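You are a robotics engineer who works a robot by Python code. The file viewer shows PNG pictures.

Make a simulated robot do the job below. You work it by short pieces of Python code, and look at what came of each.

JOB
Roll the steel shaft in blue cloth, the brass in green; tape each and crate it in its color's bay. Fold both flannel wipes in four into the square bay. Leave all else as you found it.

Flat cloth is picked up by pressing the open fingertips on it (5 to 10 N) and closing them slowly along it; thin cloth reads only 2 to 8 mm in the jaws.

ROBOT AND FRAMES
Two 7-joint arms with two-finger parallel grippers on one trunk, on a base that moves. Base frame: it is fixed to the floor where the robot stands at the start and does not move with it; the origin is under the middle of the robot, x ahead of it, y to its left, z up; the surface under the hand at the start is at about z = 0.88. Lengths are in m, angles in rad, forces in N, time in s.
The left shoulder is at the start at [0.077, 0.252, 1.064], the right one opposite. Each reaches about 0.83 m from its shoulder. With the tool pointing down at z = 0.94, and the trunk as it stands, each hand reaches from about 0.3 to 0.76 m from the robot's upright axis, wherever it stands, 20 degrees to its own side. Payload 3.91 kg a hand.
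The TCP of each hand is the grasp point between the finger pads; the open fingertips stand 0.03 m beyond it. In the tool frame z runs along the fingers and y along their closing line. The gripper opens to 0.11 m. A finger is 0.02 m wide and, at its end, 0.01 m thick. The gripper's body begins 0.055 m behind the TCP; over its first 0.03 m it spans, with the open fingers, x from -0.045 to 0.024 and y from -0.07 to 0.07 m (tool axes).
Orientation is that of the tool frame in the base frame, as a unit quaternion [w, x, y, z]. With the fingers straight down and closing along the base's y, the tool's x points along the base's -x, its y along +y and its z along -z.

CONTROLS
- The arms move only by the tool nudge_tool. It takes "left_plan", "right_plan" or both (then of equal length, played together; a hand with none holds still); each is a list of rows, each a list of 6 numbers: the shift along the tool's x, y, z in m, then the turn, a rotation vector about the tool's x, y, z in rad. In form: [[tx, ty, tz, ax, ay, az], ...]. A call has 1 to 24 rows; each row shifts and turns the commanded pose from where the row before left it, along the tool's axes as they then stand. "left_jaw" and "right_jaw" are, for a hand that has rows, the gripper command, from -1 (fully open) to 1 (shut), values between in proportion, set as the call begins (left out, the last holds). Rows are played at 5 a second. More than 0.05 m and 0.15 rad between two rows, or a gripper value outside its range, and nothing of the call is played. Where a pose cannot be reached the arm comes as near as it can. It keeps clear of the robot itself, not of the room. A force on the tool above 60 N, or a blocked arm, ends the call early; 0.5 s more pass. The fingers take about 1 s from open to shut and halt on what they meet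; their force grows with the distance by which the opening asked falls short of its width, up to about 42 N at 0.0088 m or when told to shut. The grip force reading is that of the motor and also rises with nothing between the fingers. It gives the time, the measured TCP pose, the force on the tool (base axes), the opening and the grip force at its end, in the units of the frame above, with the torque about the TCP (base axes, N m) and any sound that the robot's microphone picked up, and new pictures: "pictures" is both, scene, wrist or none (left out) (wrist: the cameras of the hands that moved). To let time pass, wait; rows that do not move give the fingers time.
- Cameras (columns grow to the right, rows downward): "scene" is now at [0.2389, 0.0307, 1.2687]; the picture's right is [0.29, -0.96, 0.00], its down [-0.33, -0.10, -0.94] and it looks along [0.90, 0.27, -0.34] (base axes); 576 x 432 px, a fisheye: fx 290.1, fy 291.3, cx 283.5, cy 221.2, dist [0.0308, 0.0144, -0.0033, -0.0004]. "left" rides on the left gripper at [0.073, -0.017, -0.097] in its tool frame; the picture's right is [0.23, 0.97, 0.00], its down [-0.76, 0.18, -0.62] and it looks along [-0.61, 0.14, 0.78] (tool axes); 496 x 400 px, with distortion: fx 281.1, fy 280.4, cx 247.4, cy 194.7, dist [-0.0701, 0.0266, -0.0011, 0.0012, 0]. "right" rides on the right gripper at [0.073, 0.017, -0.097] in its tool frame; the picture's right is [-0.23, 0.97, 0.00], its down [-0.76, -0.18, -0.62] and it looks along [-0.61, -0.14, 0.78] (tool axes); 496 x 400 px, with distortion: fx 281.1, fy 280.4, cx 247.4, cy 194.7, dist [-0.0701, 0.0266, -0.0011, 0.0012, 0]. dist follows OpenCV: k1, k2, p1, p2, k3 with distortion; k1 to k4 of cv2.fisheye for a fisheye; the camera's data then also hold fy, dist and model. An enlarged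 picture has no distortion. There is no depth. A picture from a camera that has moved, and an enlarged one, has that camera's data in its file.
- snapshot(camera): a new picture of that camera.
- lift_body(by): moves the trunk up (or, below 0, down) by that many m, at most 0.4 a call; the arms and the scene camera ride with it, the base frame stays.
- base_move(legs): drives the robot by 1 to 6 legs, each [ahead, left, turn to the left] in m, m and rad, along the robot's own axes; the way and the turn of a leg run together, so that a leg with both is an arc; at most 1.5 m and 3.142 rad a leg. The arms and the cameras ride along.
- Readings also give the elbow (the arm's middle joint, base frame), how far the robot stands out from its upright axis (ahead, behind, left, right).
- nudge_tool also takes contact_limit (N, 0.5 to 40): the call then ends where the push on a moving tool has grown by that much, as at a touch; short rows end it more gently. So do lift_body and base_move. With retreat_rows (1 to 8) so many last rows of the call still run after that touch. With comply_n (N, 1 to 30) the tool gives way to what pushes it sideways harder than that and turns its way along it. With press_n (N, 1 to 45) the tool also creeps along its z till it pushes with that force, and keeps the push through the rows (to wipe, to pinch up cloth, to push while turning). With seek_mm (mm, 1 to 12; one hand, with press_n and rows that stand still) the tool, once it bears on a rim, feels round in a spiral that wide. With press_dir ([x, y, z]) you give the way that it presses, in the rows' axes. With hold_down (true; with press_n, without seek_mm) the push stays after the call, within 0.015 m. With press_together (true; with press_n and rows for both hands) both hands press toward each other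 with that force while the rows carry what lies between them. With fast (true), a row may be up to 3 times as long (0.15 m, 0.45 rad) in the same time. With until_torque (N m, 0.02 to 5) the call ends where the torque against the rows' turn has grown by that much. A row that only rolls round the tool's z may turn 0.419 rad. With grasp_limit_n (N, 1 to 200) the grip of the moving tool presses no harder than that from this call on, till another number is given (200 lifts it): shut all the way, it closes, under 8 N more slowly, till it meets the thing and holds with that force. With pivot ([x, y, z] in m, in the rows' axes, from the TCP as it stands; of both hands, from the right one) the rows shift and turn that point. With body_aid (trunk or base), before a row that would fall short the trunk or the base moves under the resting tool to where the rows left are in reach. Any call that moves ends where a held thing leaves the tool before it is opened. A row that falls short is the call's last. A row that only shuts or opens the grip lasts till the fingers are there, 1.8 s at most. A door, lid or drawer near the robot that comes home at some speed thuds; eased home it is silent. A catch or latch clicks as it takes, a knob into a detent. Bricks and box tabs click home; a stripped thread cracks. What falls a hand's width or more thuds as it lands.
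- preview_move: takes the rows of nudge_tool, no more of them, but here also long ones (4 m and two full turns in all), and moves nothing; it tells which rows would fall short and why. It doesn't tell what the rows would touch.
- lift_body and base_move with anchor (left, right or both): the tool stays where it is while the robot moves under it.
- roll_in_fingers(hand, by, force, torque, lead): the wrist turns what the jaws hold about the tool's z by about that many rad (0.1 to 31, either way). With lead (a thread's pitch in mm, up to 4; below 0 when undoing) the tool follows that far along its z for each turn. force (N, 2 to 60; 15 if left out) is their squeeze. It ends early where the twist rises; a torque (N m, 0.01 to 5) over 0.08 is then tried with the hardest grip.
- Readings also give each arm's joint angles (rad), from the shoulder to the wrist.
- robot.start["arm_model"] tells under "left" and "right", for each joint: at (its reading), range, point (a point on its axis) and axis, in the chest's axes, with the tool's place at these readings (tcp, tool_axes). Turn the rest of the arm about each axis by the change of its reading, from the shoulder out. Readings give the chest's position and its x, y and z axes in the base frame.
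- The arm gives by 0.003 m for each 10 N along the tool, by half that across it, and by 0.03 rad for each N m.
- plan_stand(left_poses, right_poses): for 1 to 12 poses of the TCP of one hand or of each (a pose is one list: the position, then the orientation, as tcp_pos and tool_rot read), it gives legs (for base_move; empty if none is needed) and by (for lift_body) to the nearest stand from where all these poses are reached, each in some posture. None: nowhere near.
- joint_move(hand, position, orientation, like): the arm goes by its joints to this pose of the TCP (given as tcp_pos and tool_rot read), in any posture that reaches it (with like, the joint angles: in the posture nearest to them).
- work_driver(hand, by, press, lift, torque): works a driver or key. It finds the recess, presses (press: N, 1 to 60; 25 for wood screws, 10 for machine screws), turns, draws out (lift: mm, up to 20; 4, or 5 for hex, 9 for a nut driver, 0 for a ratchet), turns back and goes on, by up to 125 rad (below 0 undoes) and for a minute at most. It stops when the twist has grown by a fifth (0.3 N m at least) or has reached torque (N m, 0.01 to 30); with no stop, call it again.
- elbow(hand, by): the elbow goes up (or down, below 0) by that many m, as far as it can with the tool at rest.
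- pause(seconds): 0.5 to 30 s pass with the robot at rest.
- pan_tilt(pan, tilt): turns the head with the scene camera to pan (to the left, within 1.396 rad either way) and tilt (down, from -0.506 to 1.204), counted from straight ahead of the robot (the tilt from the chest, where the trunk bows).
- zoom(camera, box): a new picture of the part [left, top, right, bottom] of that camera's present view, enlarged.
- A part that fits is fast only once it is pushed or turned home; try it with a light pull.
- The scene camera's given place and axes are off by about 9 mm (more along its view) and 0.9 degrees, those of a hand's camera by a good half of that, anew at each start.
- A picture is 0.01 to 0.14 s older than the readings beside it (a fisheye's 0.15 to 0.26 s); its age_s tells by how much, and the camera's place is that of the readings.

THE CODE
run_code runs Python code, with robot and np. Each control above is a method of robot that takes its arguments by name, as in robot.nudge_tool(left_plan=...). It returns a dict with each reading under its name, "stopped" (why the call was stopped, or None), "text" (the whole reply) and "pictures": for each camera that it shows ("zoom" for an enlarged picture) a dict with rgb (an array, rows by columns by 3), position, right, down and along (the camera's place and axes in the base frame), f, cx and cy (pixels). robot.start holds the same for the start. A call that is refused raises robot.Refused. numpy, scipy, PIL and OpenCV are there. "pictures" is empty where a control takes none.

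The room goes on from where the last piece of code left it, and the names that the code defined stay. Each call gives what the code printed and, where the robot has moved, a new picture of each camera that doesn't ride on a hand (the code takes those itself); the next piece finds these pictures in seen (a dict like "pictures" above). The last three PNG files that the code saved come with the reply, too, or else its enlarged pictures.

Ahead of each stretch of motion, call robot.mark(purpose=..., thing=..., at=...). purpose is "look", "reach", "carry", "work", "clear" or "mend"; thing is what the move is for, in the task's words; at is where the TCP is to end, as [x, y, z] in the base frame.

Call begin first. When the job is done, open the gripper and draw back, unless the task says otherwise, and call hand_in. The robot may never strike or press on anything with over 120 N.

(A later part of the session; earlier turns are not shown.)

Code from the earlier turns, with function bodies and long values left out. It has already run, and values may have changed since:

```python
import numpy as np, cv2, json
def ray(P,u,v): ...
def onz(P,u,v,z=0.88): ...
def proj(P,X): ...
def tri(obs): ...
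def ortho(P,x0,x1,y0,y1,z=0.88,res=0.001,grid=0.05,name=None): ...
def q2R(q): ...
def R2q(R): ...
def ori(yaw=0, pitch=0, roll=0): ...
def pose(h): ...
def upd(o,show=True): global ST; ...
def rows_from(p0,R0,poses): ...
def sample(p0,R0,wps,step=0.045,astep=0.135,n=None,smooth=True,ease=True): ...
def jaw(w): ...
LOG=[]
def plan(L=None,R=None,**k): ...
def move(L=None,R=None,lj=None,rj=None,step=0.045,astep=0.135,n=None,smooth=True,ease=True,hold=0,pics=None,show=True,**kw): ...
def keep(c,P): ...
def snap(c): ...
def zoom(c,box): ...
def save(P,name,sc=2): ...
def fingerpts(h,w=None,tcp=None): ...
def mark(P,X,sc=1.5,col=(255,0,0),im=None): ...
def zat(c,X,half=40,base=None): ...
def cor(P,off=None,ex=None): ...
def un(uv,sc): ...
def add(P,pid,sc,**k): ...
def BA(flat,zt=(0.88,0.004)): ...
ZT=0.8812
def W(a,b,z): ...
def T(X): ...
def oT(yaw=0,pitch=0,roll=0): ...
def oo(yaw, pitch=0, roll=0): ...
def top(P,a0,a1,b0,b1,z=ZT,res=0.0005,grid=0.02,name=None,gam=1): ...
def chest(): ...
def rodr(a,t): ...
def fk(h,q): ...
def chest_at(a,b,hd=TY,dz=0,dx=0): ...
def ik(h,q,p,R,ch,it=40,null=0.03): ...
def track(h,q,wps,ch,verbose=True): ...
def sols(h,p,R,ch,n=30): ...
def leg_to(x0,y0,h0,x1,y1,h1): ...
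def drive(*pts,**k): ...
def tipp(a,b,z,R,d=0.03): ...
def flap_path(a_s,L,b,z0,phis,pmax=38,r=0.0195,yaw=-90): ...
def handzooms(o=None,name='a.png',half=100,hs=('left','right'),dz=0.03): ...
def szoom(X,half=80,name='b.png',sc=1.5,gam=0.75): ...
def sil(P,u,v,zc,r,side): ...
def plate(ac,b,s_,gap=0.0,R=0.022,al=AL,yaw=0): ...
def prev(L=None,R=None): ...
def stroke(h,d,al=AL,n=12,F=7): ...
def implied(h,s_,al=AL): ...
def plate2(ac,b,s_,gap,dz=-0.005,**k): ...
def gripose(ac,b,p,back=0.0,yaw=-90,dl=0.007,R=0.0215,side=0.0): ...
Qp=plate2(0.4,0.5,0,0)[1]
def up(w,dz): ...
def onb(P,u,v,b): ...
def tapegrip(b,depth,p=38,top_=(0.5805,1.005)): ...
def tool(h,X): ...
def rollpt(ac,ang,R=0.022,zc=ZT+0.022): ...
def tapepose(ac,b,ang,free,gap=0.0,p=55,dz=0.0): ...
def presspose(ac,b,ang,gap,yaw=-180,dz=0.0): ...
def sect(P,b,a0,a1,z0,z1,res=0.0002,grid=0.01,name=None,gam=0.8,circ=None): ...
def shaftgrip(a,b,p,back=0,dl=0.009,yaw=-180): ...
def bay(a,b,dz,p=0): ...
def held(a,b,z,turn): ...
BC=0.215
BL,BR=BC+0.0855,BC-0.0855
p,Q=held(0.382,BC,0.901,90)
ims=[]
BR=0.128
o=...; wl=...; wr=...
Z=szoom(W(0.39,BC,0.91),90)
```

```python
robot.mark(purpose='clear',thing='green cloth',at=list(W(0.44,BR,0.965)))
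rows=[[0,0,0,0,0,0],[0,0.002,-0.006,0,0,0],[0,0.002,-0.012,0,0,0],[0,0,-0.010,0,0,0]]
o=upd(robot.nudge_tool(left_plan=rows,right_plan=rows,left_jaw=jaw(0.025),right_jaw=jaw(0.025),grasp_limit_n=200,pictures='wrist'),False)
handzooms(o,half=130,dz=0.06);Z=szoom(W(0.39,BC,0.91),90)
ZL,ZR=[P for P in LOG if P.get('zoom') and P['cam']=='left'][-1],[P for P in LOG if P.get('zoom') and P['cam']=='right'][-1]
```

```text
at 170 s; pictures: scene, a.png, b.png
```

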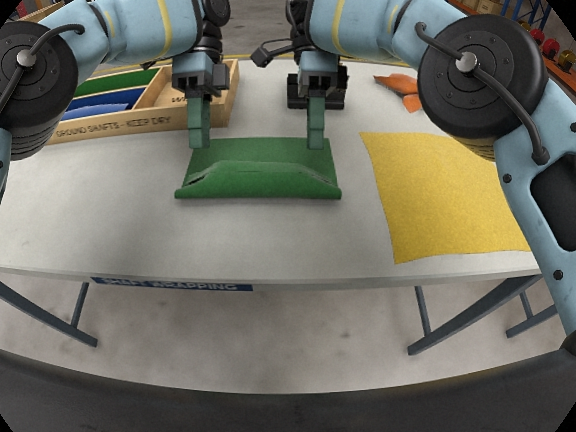

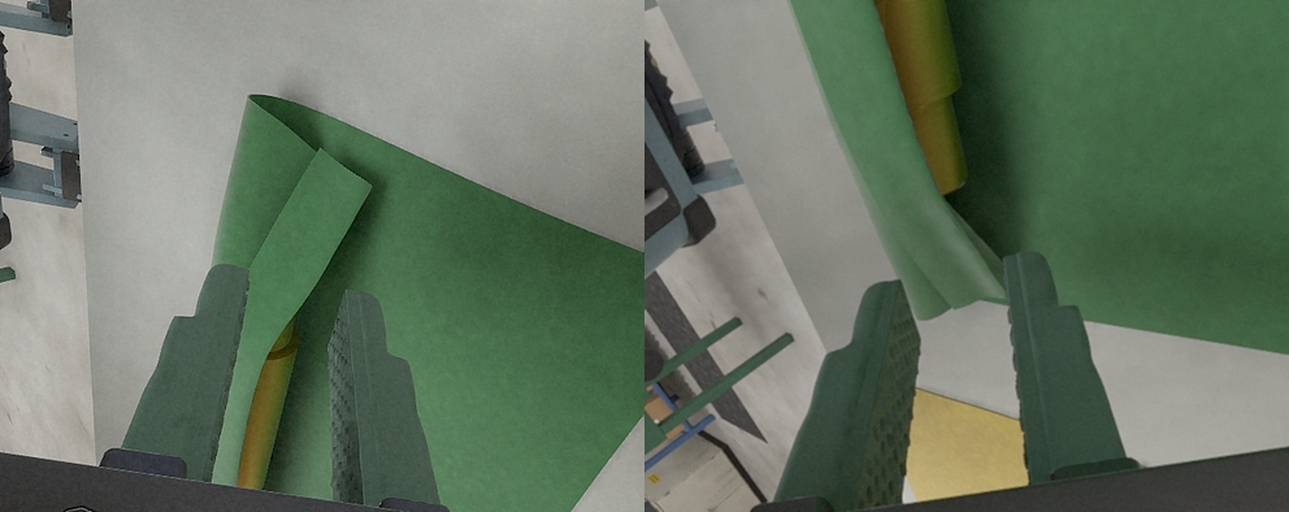

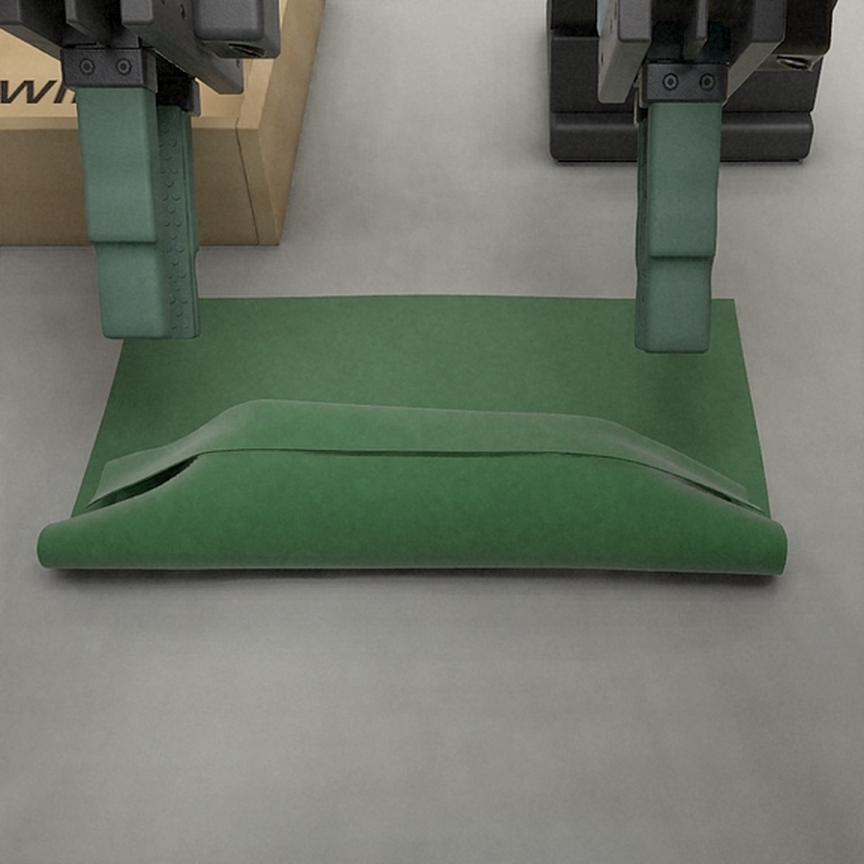

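```python
zc=ZT+0.0205
m=[sil(ZL,*un((295,372),1.3),zc,0.019,1),sil(ZL,*un((265,485),1.3),zc,0.019,1),sil(ZR,*un((961-645,85),1.3),zc,0.019,1),sil(ZR,*un((947-645,5),1.3),zc,0.019,1)];print(m)
ac=float(np.mean([x[0] for x in m]));BS=0.2135
wr=[(W(0.405,BC-0.075,0.99),oo(-120,0)),(W(0.375,BC-0.025,0.975),oo(-165,45)),plate2(ac,BS,0.003,0.008)]
wl=[(W(0.42,BC+0.165,0.995),oo(-90,-15,-10)),(W(0.42,BC+0.235,0.965),oo(-90,0,-35))]
if prev(L=wl,R=wr):
    robot.mark(purpose='reach',thing='brass shaft in green cloth',at=list(wr[-1][0]))
    o=move(L=wl,R=wr,lj=jaw(0.10),rj=jaw(0.056),show=False)
    robot.mark(purpose='work',thing='brass shaft in green cloth',at=list(plate2(ac+0.05,BS,0.053,0)[0]))
    o=move(R=[plate2(ac,BS,0.003,0.0)],n=2,ease=False,hold=2,press_n=7,press_dir=[-1,0,0]);implied('right',0.003)
    if o['right_wrist_force'][2]>4:
        o=stroke('right',0.050,n=11);implied('right',0.053)
    Z=zat('left',W(0.43,BC+0.07,0.9),90);save(Z,'a.png');sect(Z,BC+0.04,0.36,0.52,0.85,0.97,res=0.0002,name='b.png',circ=(ac+0.047,ZT+0.0215,0.0215))
```

```text
[(np.float64(0.3845), np.float64(0.243)), (np.float64(0.3836), np.float64(0.169)), (np.float64(0.3854), np.float64(0.169)), (np.float64(0.3862), np.float64(0.188))]
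every row is in reach
t 175.8 stop: None
  left [0.3746 0.4878 0.9648] z [ 0.05 -0.57 -0.82] y [ 1.   0.1 -0. ] F [-0.4, 0.1, 0.4] w 0.1 g 0.1
  right [0.3489 0.2475 0.9353] z [ 0.93  0.09 -0.36] y [ 0.09 -1.   -0.  ] F [2.0, -0.5, 10.8] w 0.0563 g 0.1
  > right joints allow a turn about the tool's z of: [1.222, -0.698]
implied roll centre a 0.3858 R 0.0182
t 178.4 stop: None
  left [0.374  0.4881 0.9655] z [ 0.06 -0.57 -0.82] y [1.  0.1 0. ] F [-0.6, -0.2, 0.2] w 0.1 g 0.1
  right [0.441  0.2571 0.9166] z [ 0.92  0.09 -0.37] y [ 0.09 -1.   -0.  ] F [-2.2, 0.5, 12.7] w 0.0563 g 0.1
  > right joints allow a turn about the tool's z of: [1.222, -0.873]
implied roll centre a 0.4318 R 0.0180
at 178 s; pictures: scene, a.png, b.png
```

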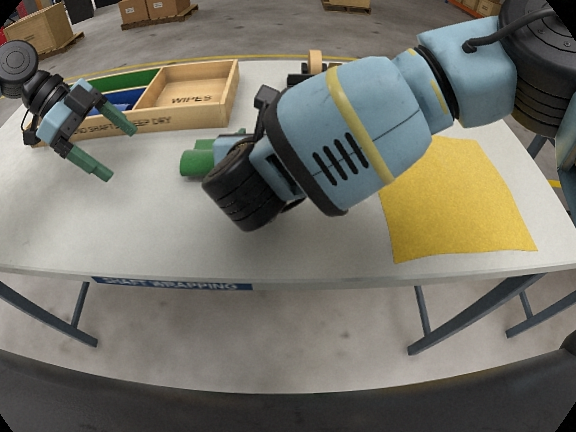

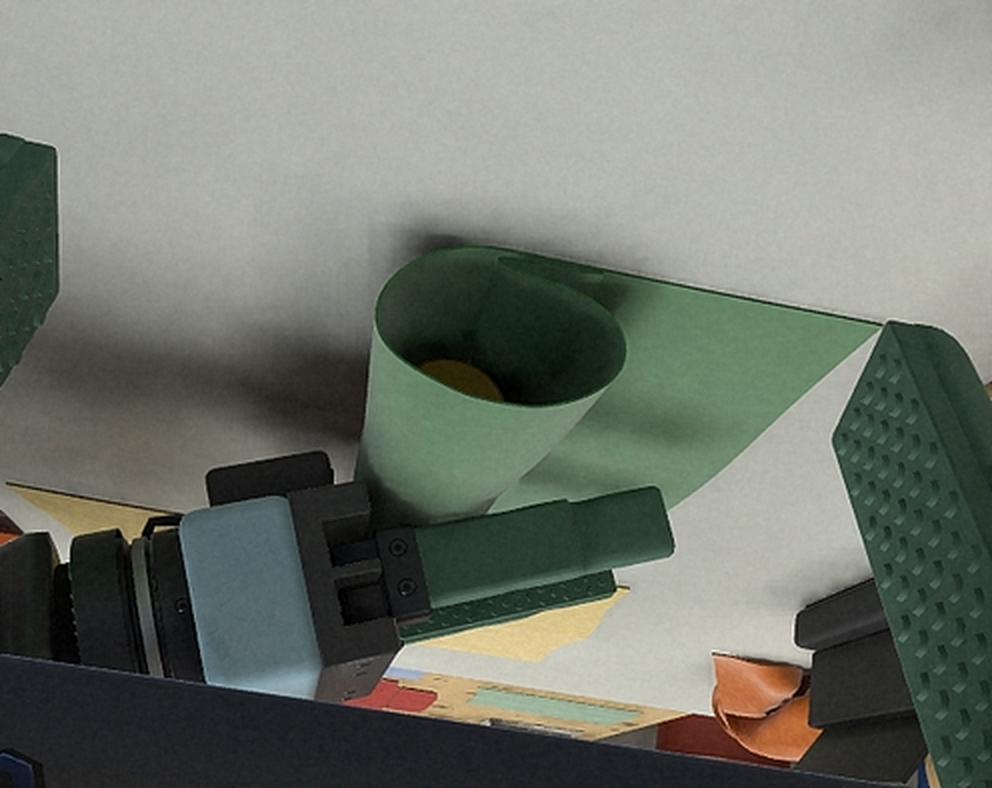

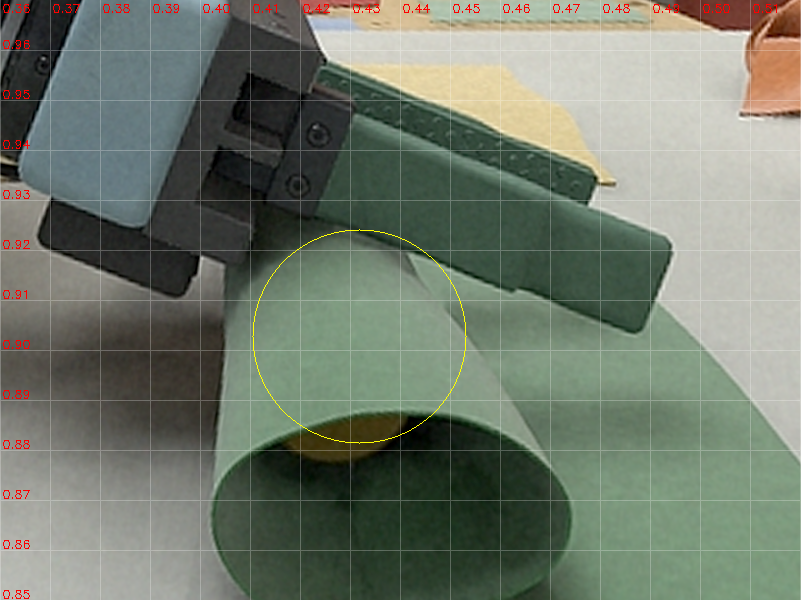

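```python
robot.mark(purpose='work',thing='brass shaft in green cloth',at=list(plate2(0.472,BS,0.05,0)[0]))
o=move(R=[plate2(0.428,BS,0.053,0.010),plate2(0.427,BS,0.028,0.012),plate2(0.424,BS,0.003,0.006)],step=0.02,show=False)
Z=zat('left',W(0.43,BC+0.07,0.9),90);sect(Z,BC+0.04,0.36,0.52,0.85,0.97,res=0.0002,name='b.png',circ=(0.424,ZT+0.0215,0.0215))
```

```text
at 180 s; pictures: scene, b.png
```

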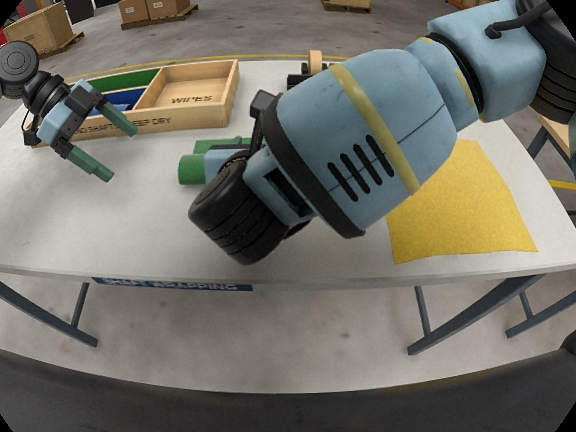

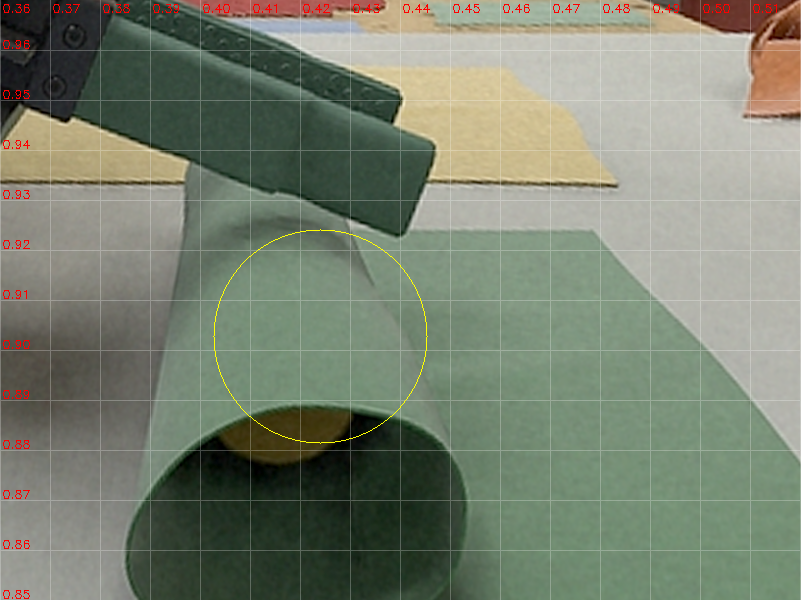

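```python
o=move(R=[plate2(0.4155,BS,0.002,0.0)],n=2,ease=False,hold=2,press_n=7,press_dir=[-1,0,0]);implied('right',0.002)
if o['right_wrist_force'][2]>4:
    o=stroke('right',0.052,n=11);implied('right',0.054)
Z=zat('left',W(0.46,BC+0.07,0.9),90);sect(Z,BC+0.04,0.40,0.56,0.84,0.97,res=0.0002,name='b.png',circ=(0.466,ZT+0.0215,0.0215))
```

```text
t 181.0 stop: None
  left [0.3747 0.4878 0.9646] z [ 0.05 -0.57 -0.82] y [ 1.   0.1 -0. ] F [-0.3, -0.2, 0.1] w 0.1 g 0.0
  right [0.3776 0.2504 0.9351] z [ 0.93  0.09 -0.37] y [ 0.09 -1.   -0.  ] F [1.9, -0.6, 9.3] w 0.0563 g 0.2
  > right joints allow a turn about the tool's z of: [1.222, -1.047]
implied roll centre a 0.4155 R 0.0178
t 183.7 stop: None
  left [0.3744 0.4879 0.9649] z [ 0.05 -0.57 -0.82] y [ 1.   0.1 -0. ] F [-0.1, -0.1, 0.4] w 0.1 g 0.1
  right [0.476  0.2604 0.9165] z [ 0.92  0.09 -0.38] y [ 0.09 -1.   -0.01] F [0.3, -0.2, 10.6] w 0.0563 g 0.2
  > right joints allow a turn about the tool's z of: [1.222, -1.047]
implied roll centre a 0.4659 R 0.0183
at 184 s; pictures: scene, b.png
```

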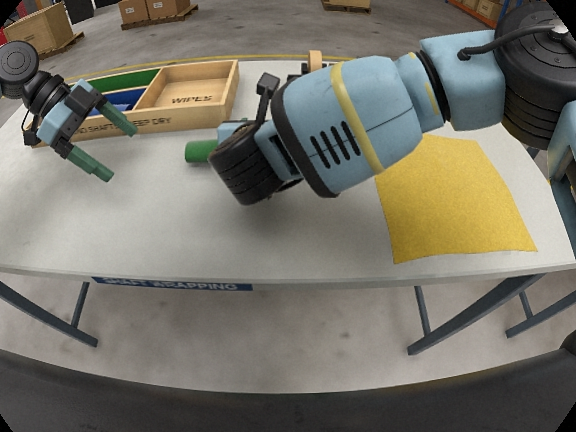

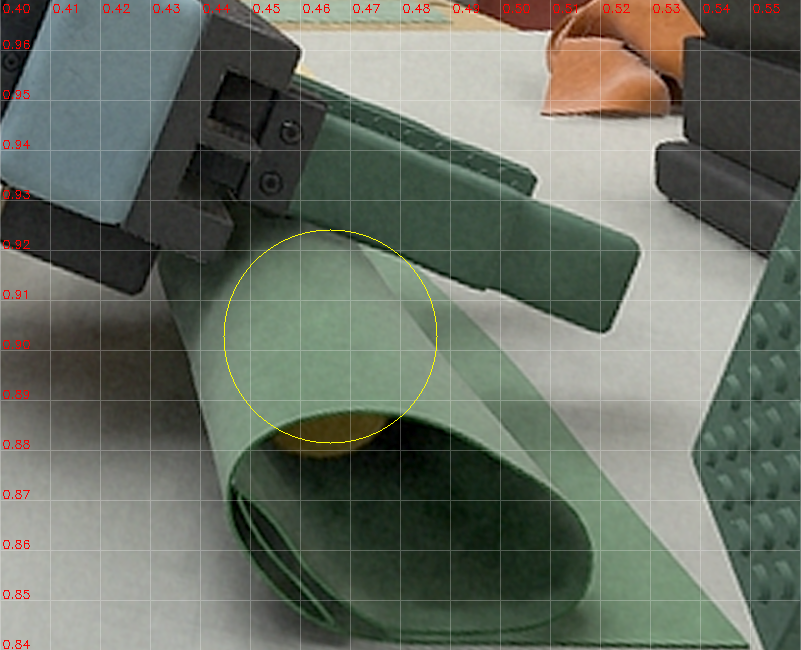

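```python
robot.mark(purpose='work',thing='brass shaft in green cloth',at=list(plate2(0.508,BS,0.05,0)[0]))
o=move(R=[plate2(0.462,BS,0.054,0.010),plate2(0.46,BS,0.028,0.012),plate2(0.457,BS,0.003,0.006)],step=0.02,show=False)
Z=zat('left',W(0.46,BC+0.07,0.9),90);sect(Z,BC+0.04,0.40,0.56,0.84,0.97,res=0.0002,name='b.png',circ=(0.457,ZT+0.0215,0.0215))
```

```text
at 185 s; pictures: scene, b.png
```

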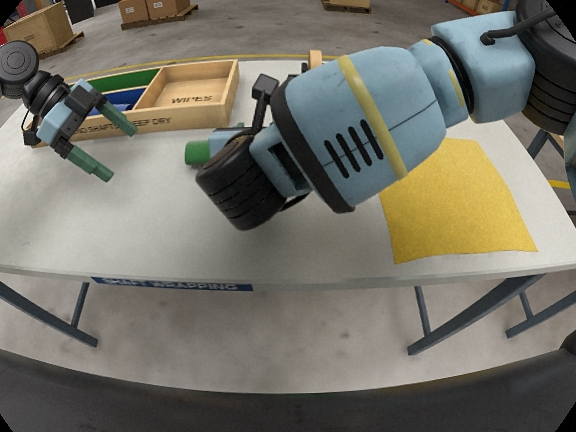

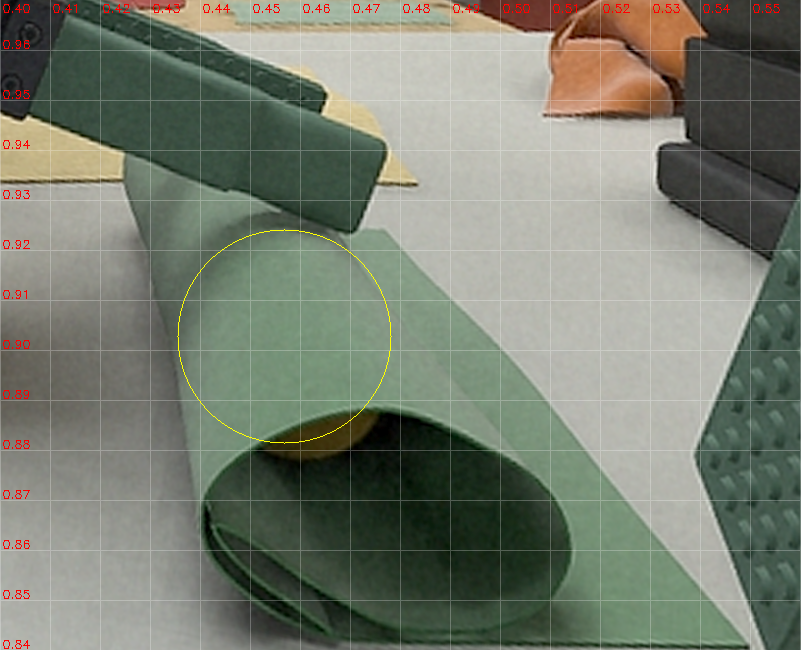

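```python
o=move(R=[plate2(0.4555,BS,0.002,0.0)],n=2,ease=False,hold=2,press_n=7,press_dir=[-1,0,0]);implied('right',0.002)
if o['right_wrist_force'][2]>4:
    o=stroke('right',0.052,n=11);implied('right',0.054)
    Z=zat('left',W(0.50,BC+0.07,0.9),90);sect(Z,BC+0.04,0.43,0.59,0.84,0.97,res=0.0002,name='b.png',circ=(0.506,ZT+0.0215,0.0215))
    wr=[plate2(0.503,BS,0.05,0.016),(W(0.44,BC-0.07,0.975),Qp),(W(0.39,BC-0.165,0.98),oo(-180,60))]
    wl=[(W(0.43,BC+0.20,0.985),oo(-90,5,-25)),(W(0.46,BC+0.065,0.99),oo(-90,18,-4)),gripose(0.502,BS,22,0.04)]
    if prev(L=wl,R=wr):
        robot.mark(purpose='reach',thing='brass shaft in green cloth',at=list(gripose(0.502,BS,22)[0]))
        o=move(R=wr[:1],show=False,n=1)
        o=move(L=wl,R=wr[1:],lj=jaw(0.056),pics='wrist',step=0.04)
        Z=szoom(W(0.50,BC,0.91),80,name='a.png');top(o['pictures']['left'],0.43,0.59,BC-0.075,BC+0.145,z=ZT+0.0215,res=0.0003,grid=0.01,name='c.png')
```

```text
t 185.9 stop: None
  left [0.3747 0.4877 0.9646] z [ 0.05 -0.57 -0.82] y [ 1.   0.1 -0. ] F [-0.2, -0.2, 0.5] w 0.1 g 0.1
  right [0.4186 0.2547 0.9368] z [ 0.93  0.09 -0.36] y [ 0.1 -1.  -0. ] F [3.1, -0.9, 7.0] w 0.0562 g 0.1
  > right joints allow a turn about the tool's z of: [1.222, -1.222]
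implied roll centre a 0.4565 R 0.0188
t 188.6 stop: None
  left [0.3746 0.4878 0.9647] z [ 0.05 -0.57 -0.82] y [ 1.   0.1 -0. ] F [-0.3, -0.3, 0.2] w 0.1 g 0.0
  right [0.5171 0.2653 0.919 ] z [ 0.92  0.09 -0.37] y [ 0.1 -1.  -0. ] F [1.6, -0.2, 11.1] w 0.0563 g 0.2
  > right joints allow a turn about the tool's z of: [1.396, -1.047]
implied roll centre a 0.5069 R 0.0195
every row is in reach
t 191.6 stop: None
  left [0.4562 0.2586 0.9612] z [ 0.38  0.04 -0.93] y [0.92 0.09 0.38] F [-1.0, 0.3, 0.2] w 0.0562 g 0.0
  right [0.3824 0.0874 0.9802] z [ 0.86  0.08 -0.5 ] y [ 0.1 -1.  -0. ] F [0.4, 0.0, 0.0] w 0.0563 g 0.0
  > left joints allow a turn about the tool's z of: [2.618, -3.491]
  > right joints allow a turn about the tool's z of: [1.92, -5.236]
at 192 s; pictures: scene, b.png, a.png, c.png
```

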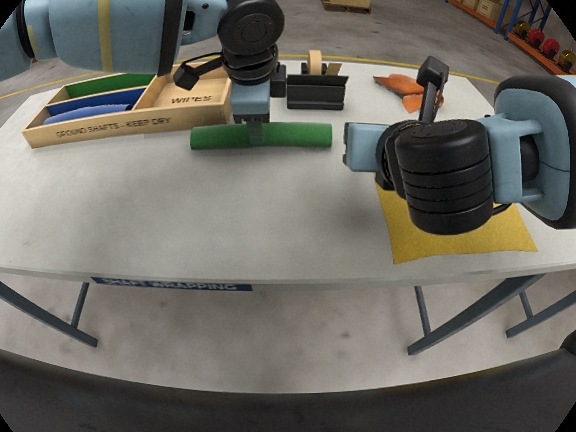

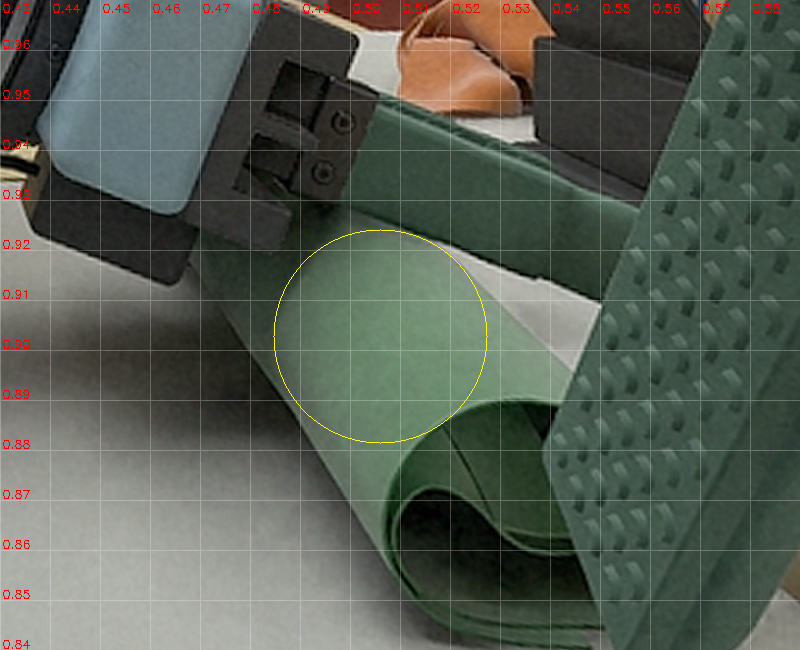

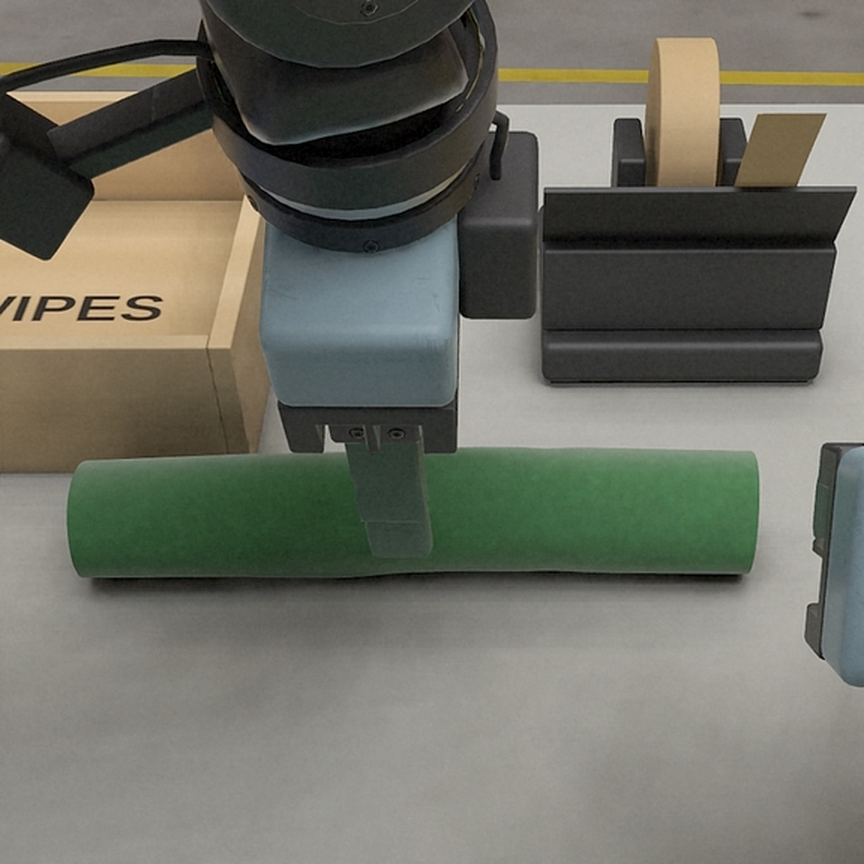

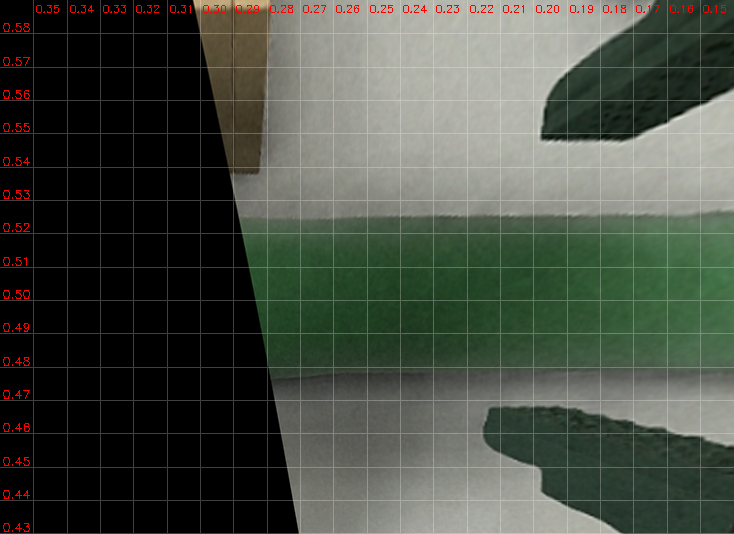

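```python
ac=0.5015
o=move(L=[gripose(ac,BS,23,0.022,side=0.001),gripose(ac,BS,23,side=0.002)],step=0.012,contact_limit=6,show=False);print(o['stopped'])
if not o['stopped']:
    o=move(L=[gripose(ac,BS,23)],n=1,lj=1,hold=2)
    if o['left_gripper_width']>0.038:
        wl=[up(gripose(0.49,BS,19),0.006),up(gripose(0.43,BS,0),0.008),up(gripose(0.368,BS,-24),0.005),up(gripose(0.36,BS,-26),0.001)]
        robot.mark(purpose='work',thing='brass shaft in green cloth',at=list(wl[-1][0]))
        o=move(L=wl,step=0.022,astep=0.1,pics='wrist');save(o['pictures']['left'],'a.png');Z=szoom(W(0.37,BC,0.91),90)
```

```text
None
t 194.6 stop: None
  left [0.4699 0.2597 0.9249] z [ 0.4   0.03 -0.92] y [0.91 0.09 0.4 ] F [2.0, -0.1, 0.6] w 0.0411 g 41.8
  right [0.3829 0.0874 0.98  ] z [ 0.86  0.08 -0.5 ] y [ 0.1 -1.  -0. ] F [0.1, -0.2, -0.2] w 0.0563 g 0.0
  > left joints allow a turn about the tool's z of: [2.618, -3.316]
t 197.1 stop: None
  left [0.3482 0.2468 0.926 ] z [-0.44 -0.04 -0.9 ] y [ 0.89  0.09 -0.44] F [0.0, 0.1, -10.9] w 0.0408 g 40.2
  right [0.3833 0.0876 0.9801] z [ 0.86  0.08 -0.5 ] y [ 0.1 -1.  -0. ] F [0.1, 0.2, -0.1] w 0.0563 g 0.0
  > left joints allow a turn about the tool's z of: [2.618, -3.84]
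at 197 s; pictures: scene, a.png, b.png
```

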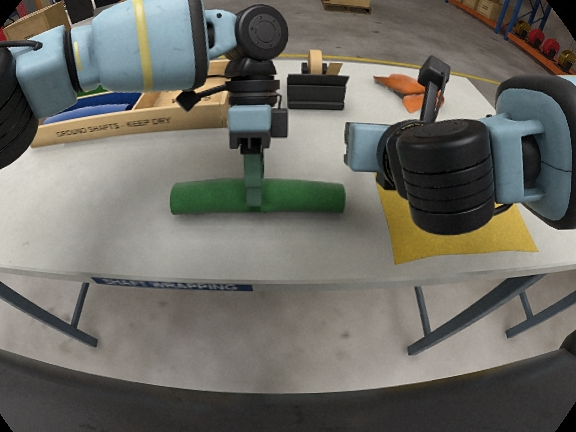

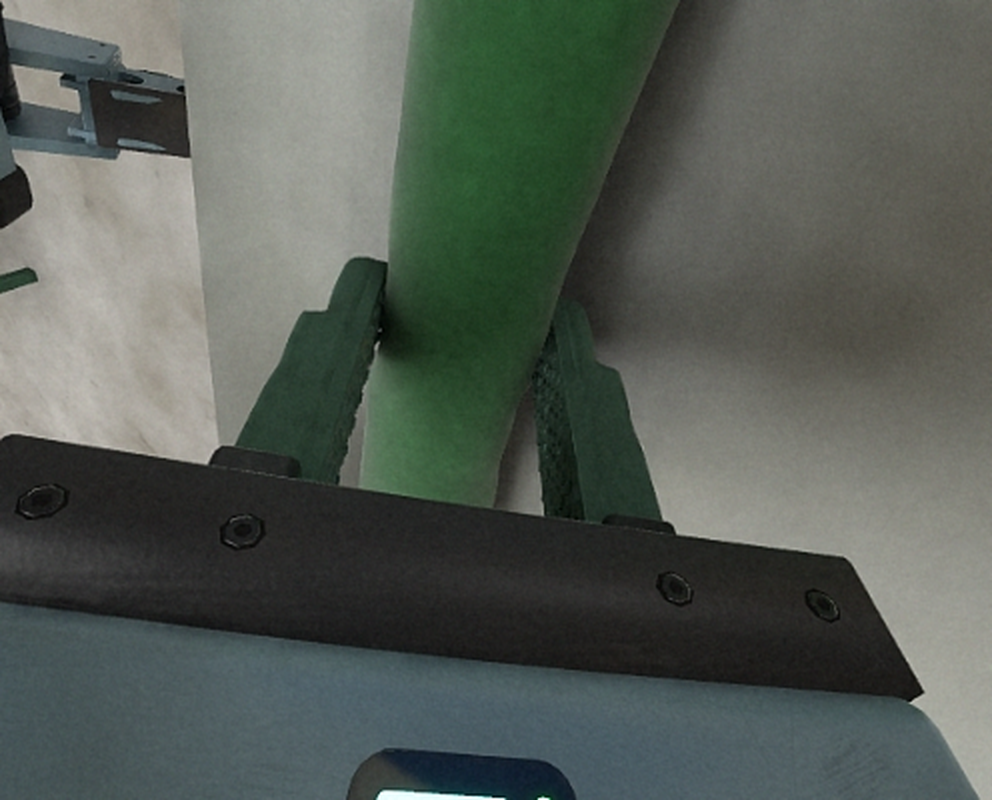

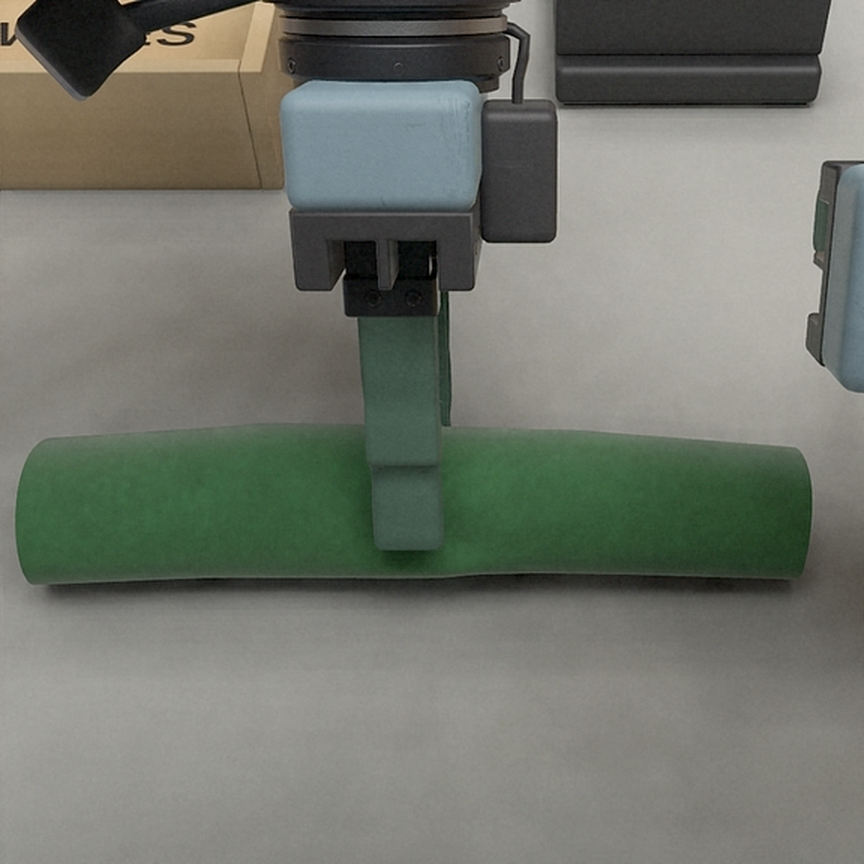

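```python
robot.mark(purpose='clear',thing='brass shaft in green cloth',at=list(W(0.40,BC+0.235,0.965)))
o=move(L=[up(gripose(0.36,BS,-26),-0.0008)],n=1,show=False)
o=upd(robot.nudge_tool(left_plan=[[0]*6],left_jaw=jaw(0.052)),False)
o=move(L=[gripose(0.36,BS,-26,0.042)],step=0.025,pics='wrist',show=False)
top(o['pictures']['left'],0.29,0.45,BC-0.09,BC+0.13,z=ZT+0.0215,res=0.0003,grid=0.01,name='c.png')
wl=[(W(0.40,BC+0.085,0.985),oo(-90,-18,-5)),(W(0.40,BC+0.215,0.975),oo(-90,0,-25)),(W(0.40,BC+0.235,0.96),oo(-90,0,-35))]
wr=[(W(0.38,BC-0.135,0.975),oo(-180,62)),(W(0.36,BC-0.065,0.96),oo(-180,66)),plate2(0.36,BS,0.003,0.008)]
if prev(L=wl,R=wr):
    robot.mark(purpose='reach',thing='brass shaft in green cloth',at=list(wr[-1][0]))
    o=move(L=wl,R=wr,lj=jaw(0.10),step=0.04)
    Z=zat('left',W(0.37,BC+0.07,0.9),90);sect(Z,BC+0.04,0.30,0.46,0.83,0.97,res=0.0002,name='b.png',circ=(0.36,ZT+0.0215,0.0215))
```

```text
every row is in reach
t 202.3 stop: None
  left [0.355  0.4858 0.9587] z [ 0.06 -0.57 -0.82] y [1.   0.1  0.01] F [-0.2, -0.1, 0.5] w 0.1002 g 0.1
  right [0.3279 0.246  0.9445] z [ 0.92  0.08 -0.37] y [ 0.09 -1.   -0.  ] F [-0.5, 0.0, 0.1] w 0.0563 g 0.1
  > left joints allow a turn about the tool's z of: [2.094, -4.363]
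  > right joints allow a turn about the tool's z of: [1.222, -1.222]
at 202 s; pictures: scene, c.png, b.png
```

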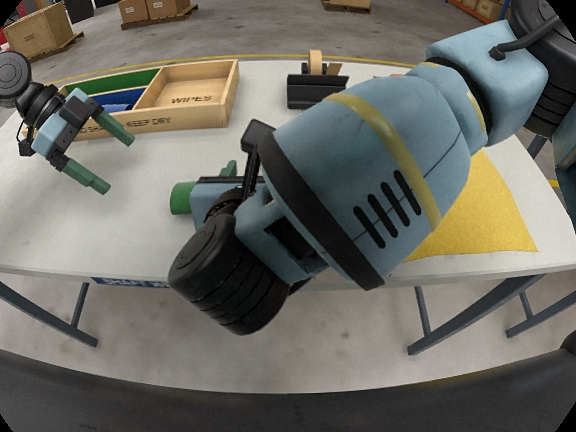

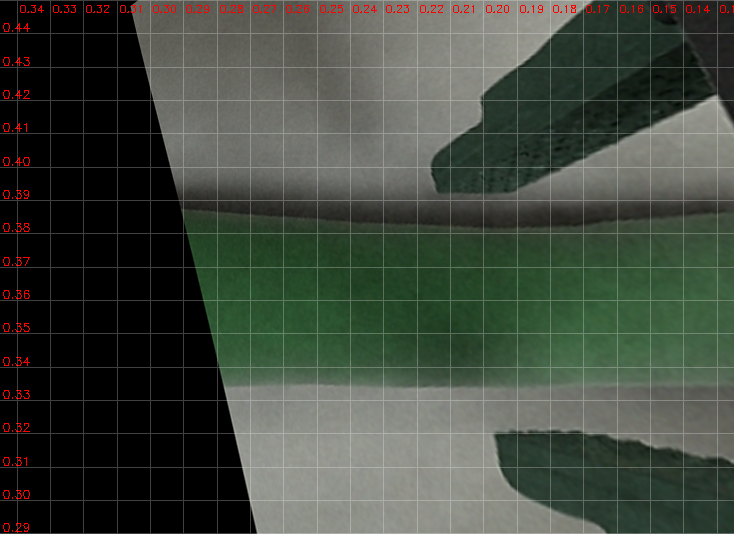

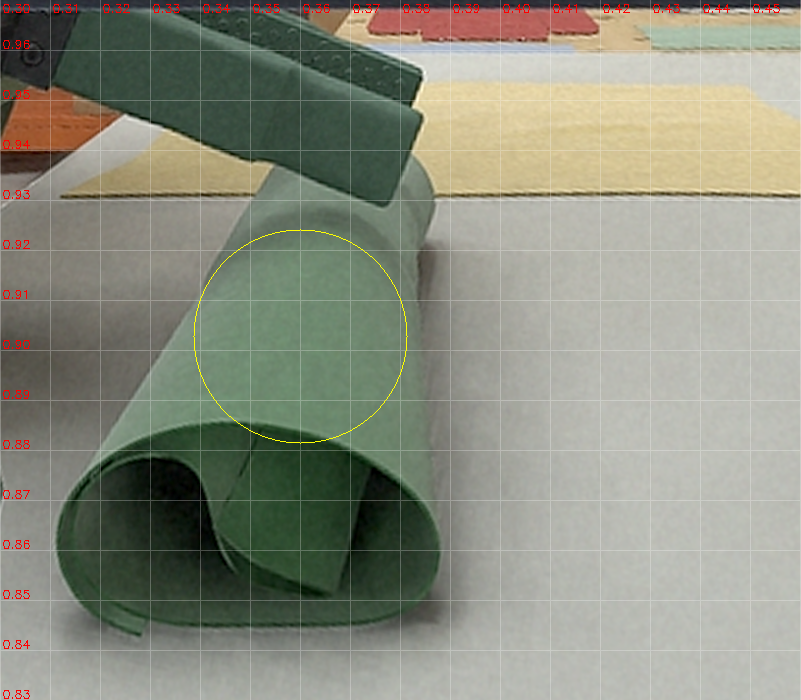

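```python
robot.mark(purpose='work',thing='brass shaft in green cloth',at=list(plate2(0.408,BS,0.051,0)[0]))
o=move(R=[plate2(0.358,BS,0.002,0.001)],n=2,ease=False,hold=2,press_n=7,press_dir=[-1,0,0]);implied('right',0.002)
if o['right_wrist_force'][2]>4:
    o=stroke('right',0.049,n=11);implied('right',0.051)
Z=zat('left',W(0.40,BC+0.07,0.9),90);sect(Z,BC+0.04,0.33,0.49,0.83,0.97,res=0.0002,name='b.png',circ=(0.406,ZT+0.0215,0.0215))
```

```text
t 203.3 stop: None
  left [0.3552 0.4861 0.9585] z [ 0.06 -0.57 -0.82] y [1.   0.09 0.01] F [-0.4, -0.2, 0.0] w 0.1002 g 0.0
  right [0.3221 0.2454 0.9373] z [ 0.93  0.09 -0.36] y [ 0.09 -1.   -0.01] F [2.4, -0.5, 9.4] w 0.0562 g 0.2
  > right joints allow a turn about the tool's z of: [1.222, -1.222]
implied roll centre a 0.3595 R 0.0190
t 206.0 stop: None
  left [0.3546 0.4862 0.959 ] z [ 0.06 -0.57 -0.82] y [1.   0.1  0.01] F [-0.4, -0.5, 0.0] w 0.1002 g 0.0
  right [0.4108 0.2548 0.9157] z [ 0.92  0.09 -0.38] y [ 0.1  -0.99  0.  ] F [-4.2, -0.4, 8.0] w 0.0563 g 0.1
  > right joints allow a turn about the tool's z of: [1.222, -1.396]
implied roll centre a 0.4036 R 0.0172
at 206 s; pictures: scene, b.png
```

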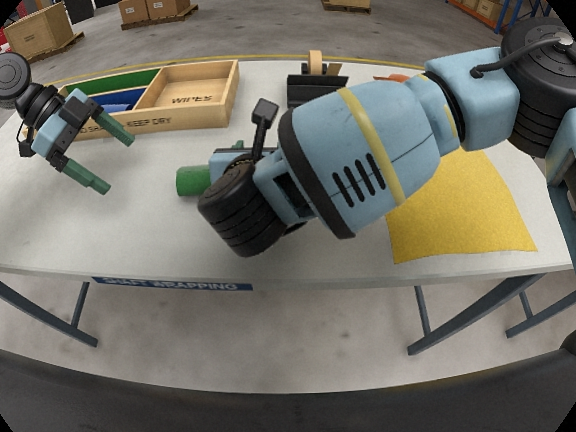

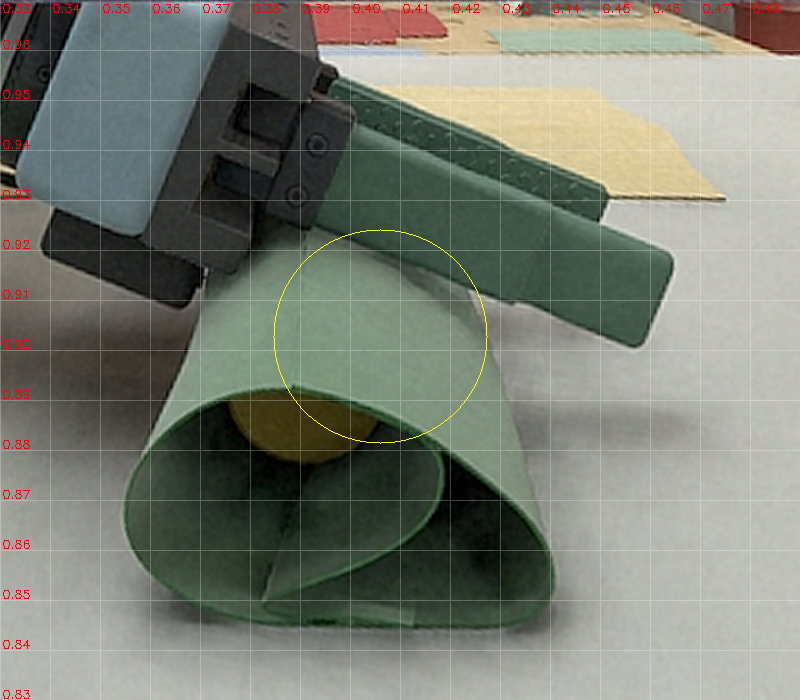

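```python
robot.mark(purpose='clear',thing='brass shaft in green cloth',at=list(W(0.42,0.16,1.0)))
o=move(R=[plate2(0.401,BS,0.051,0.004),plate2(0.399,BS,0.046,0.022)],step=0.008,show=False)
Z=zat('left',W(0.40,BC+0.07,0.9),90);sect(Z,BC,0.33,0.49,0.83,0.97,res=0.0002,name='b.png',circ=(0.391,ZT+0.0215,0.0215))
```

```text
at 208 s; pictures: scene, b.png
```

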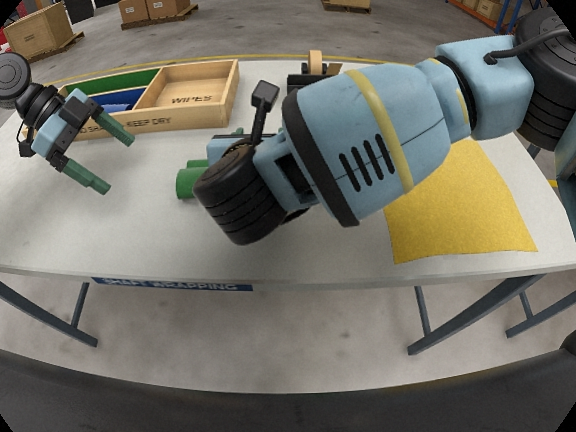

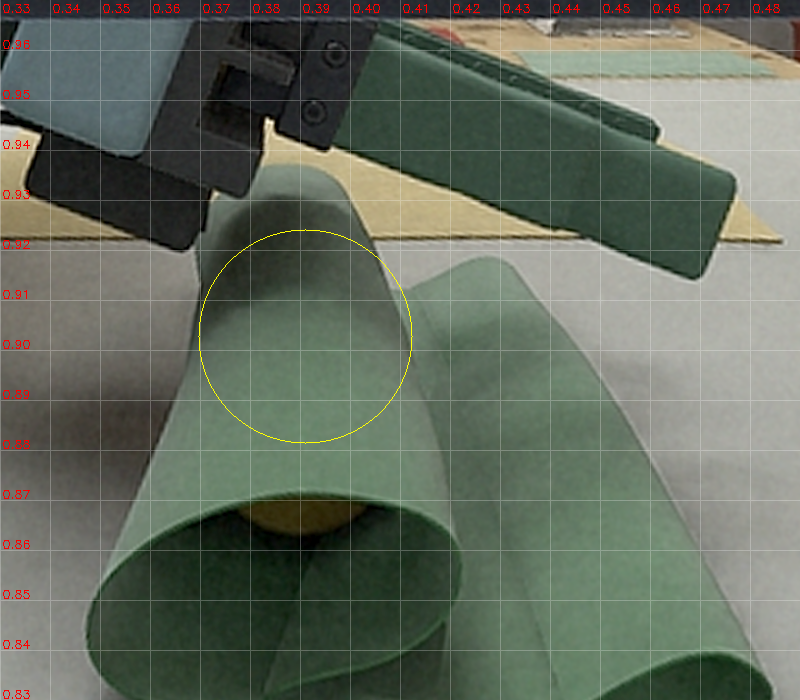

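```python
B=snap('right');save(B,'a.png');Z=zat('left',W(0.42,BC+0.10,0.89),100);save(Z,'b.png');top(B,0.34,0.52,BC-0.15,BC+0.15,z=ZT+0.005,res=0.0003,grid=0.01,name='c.png')
```

```text
at 208 s; pictures: a.png, b.png, c.png
```

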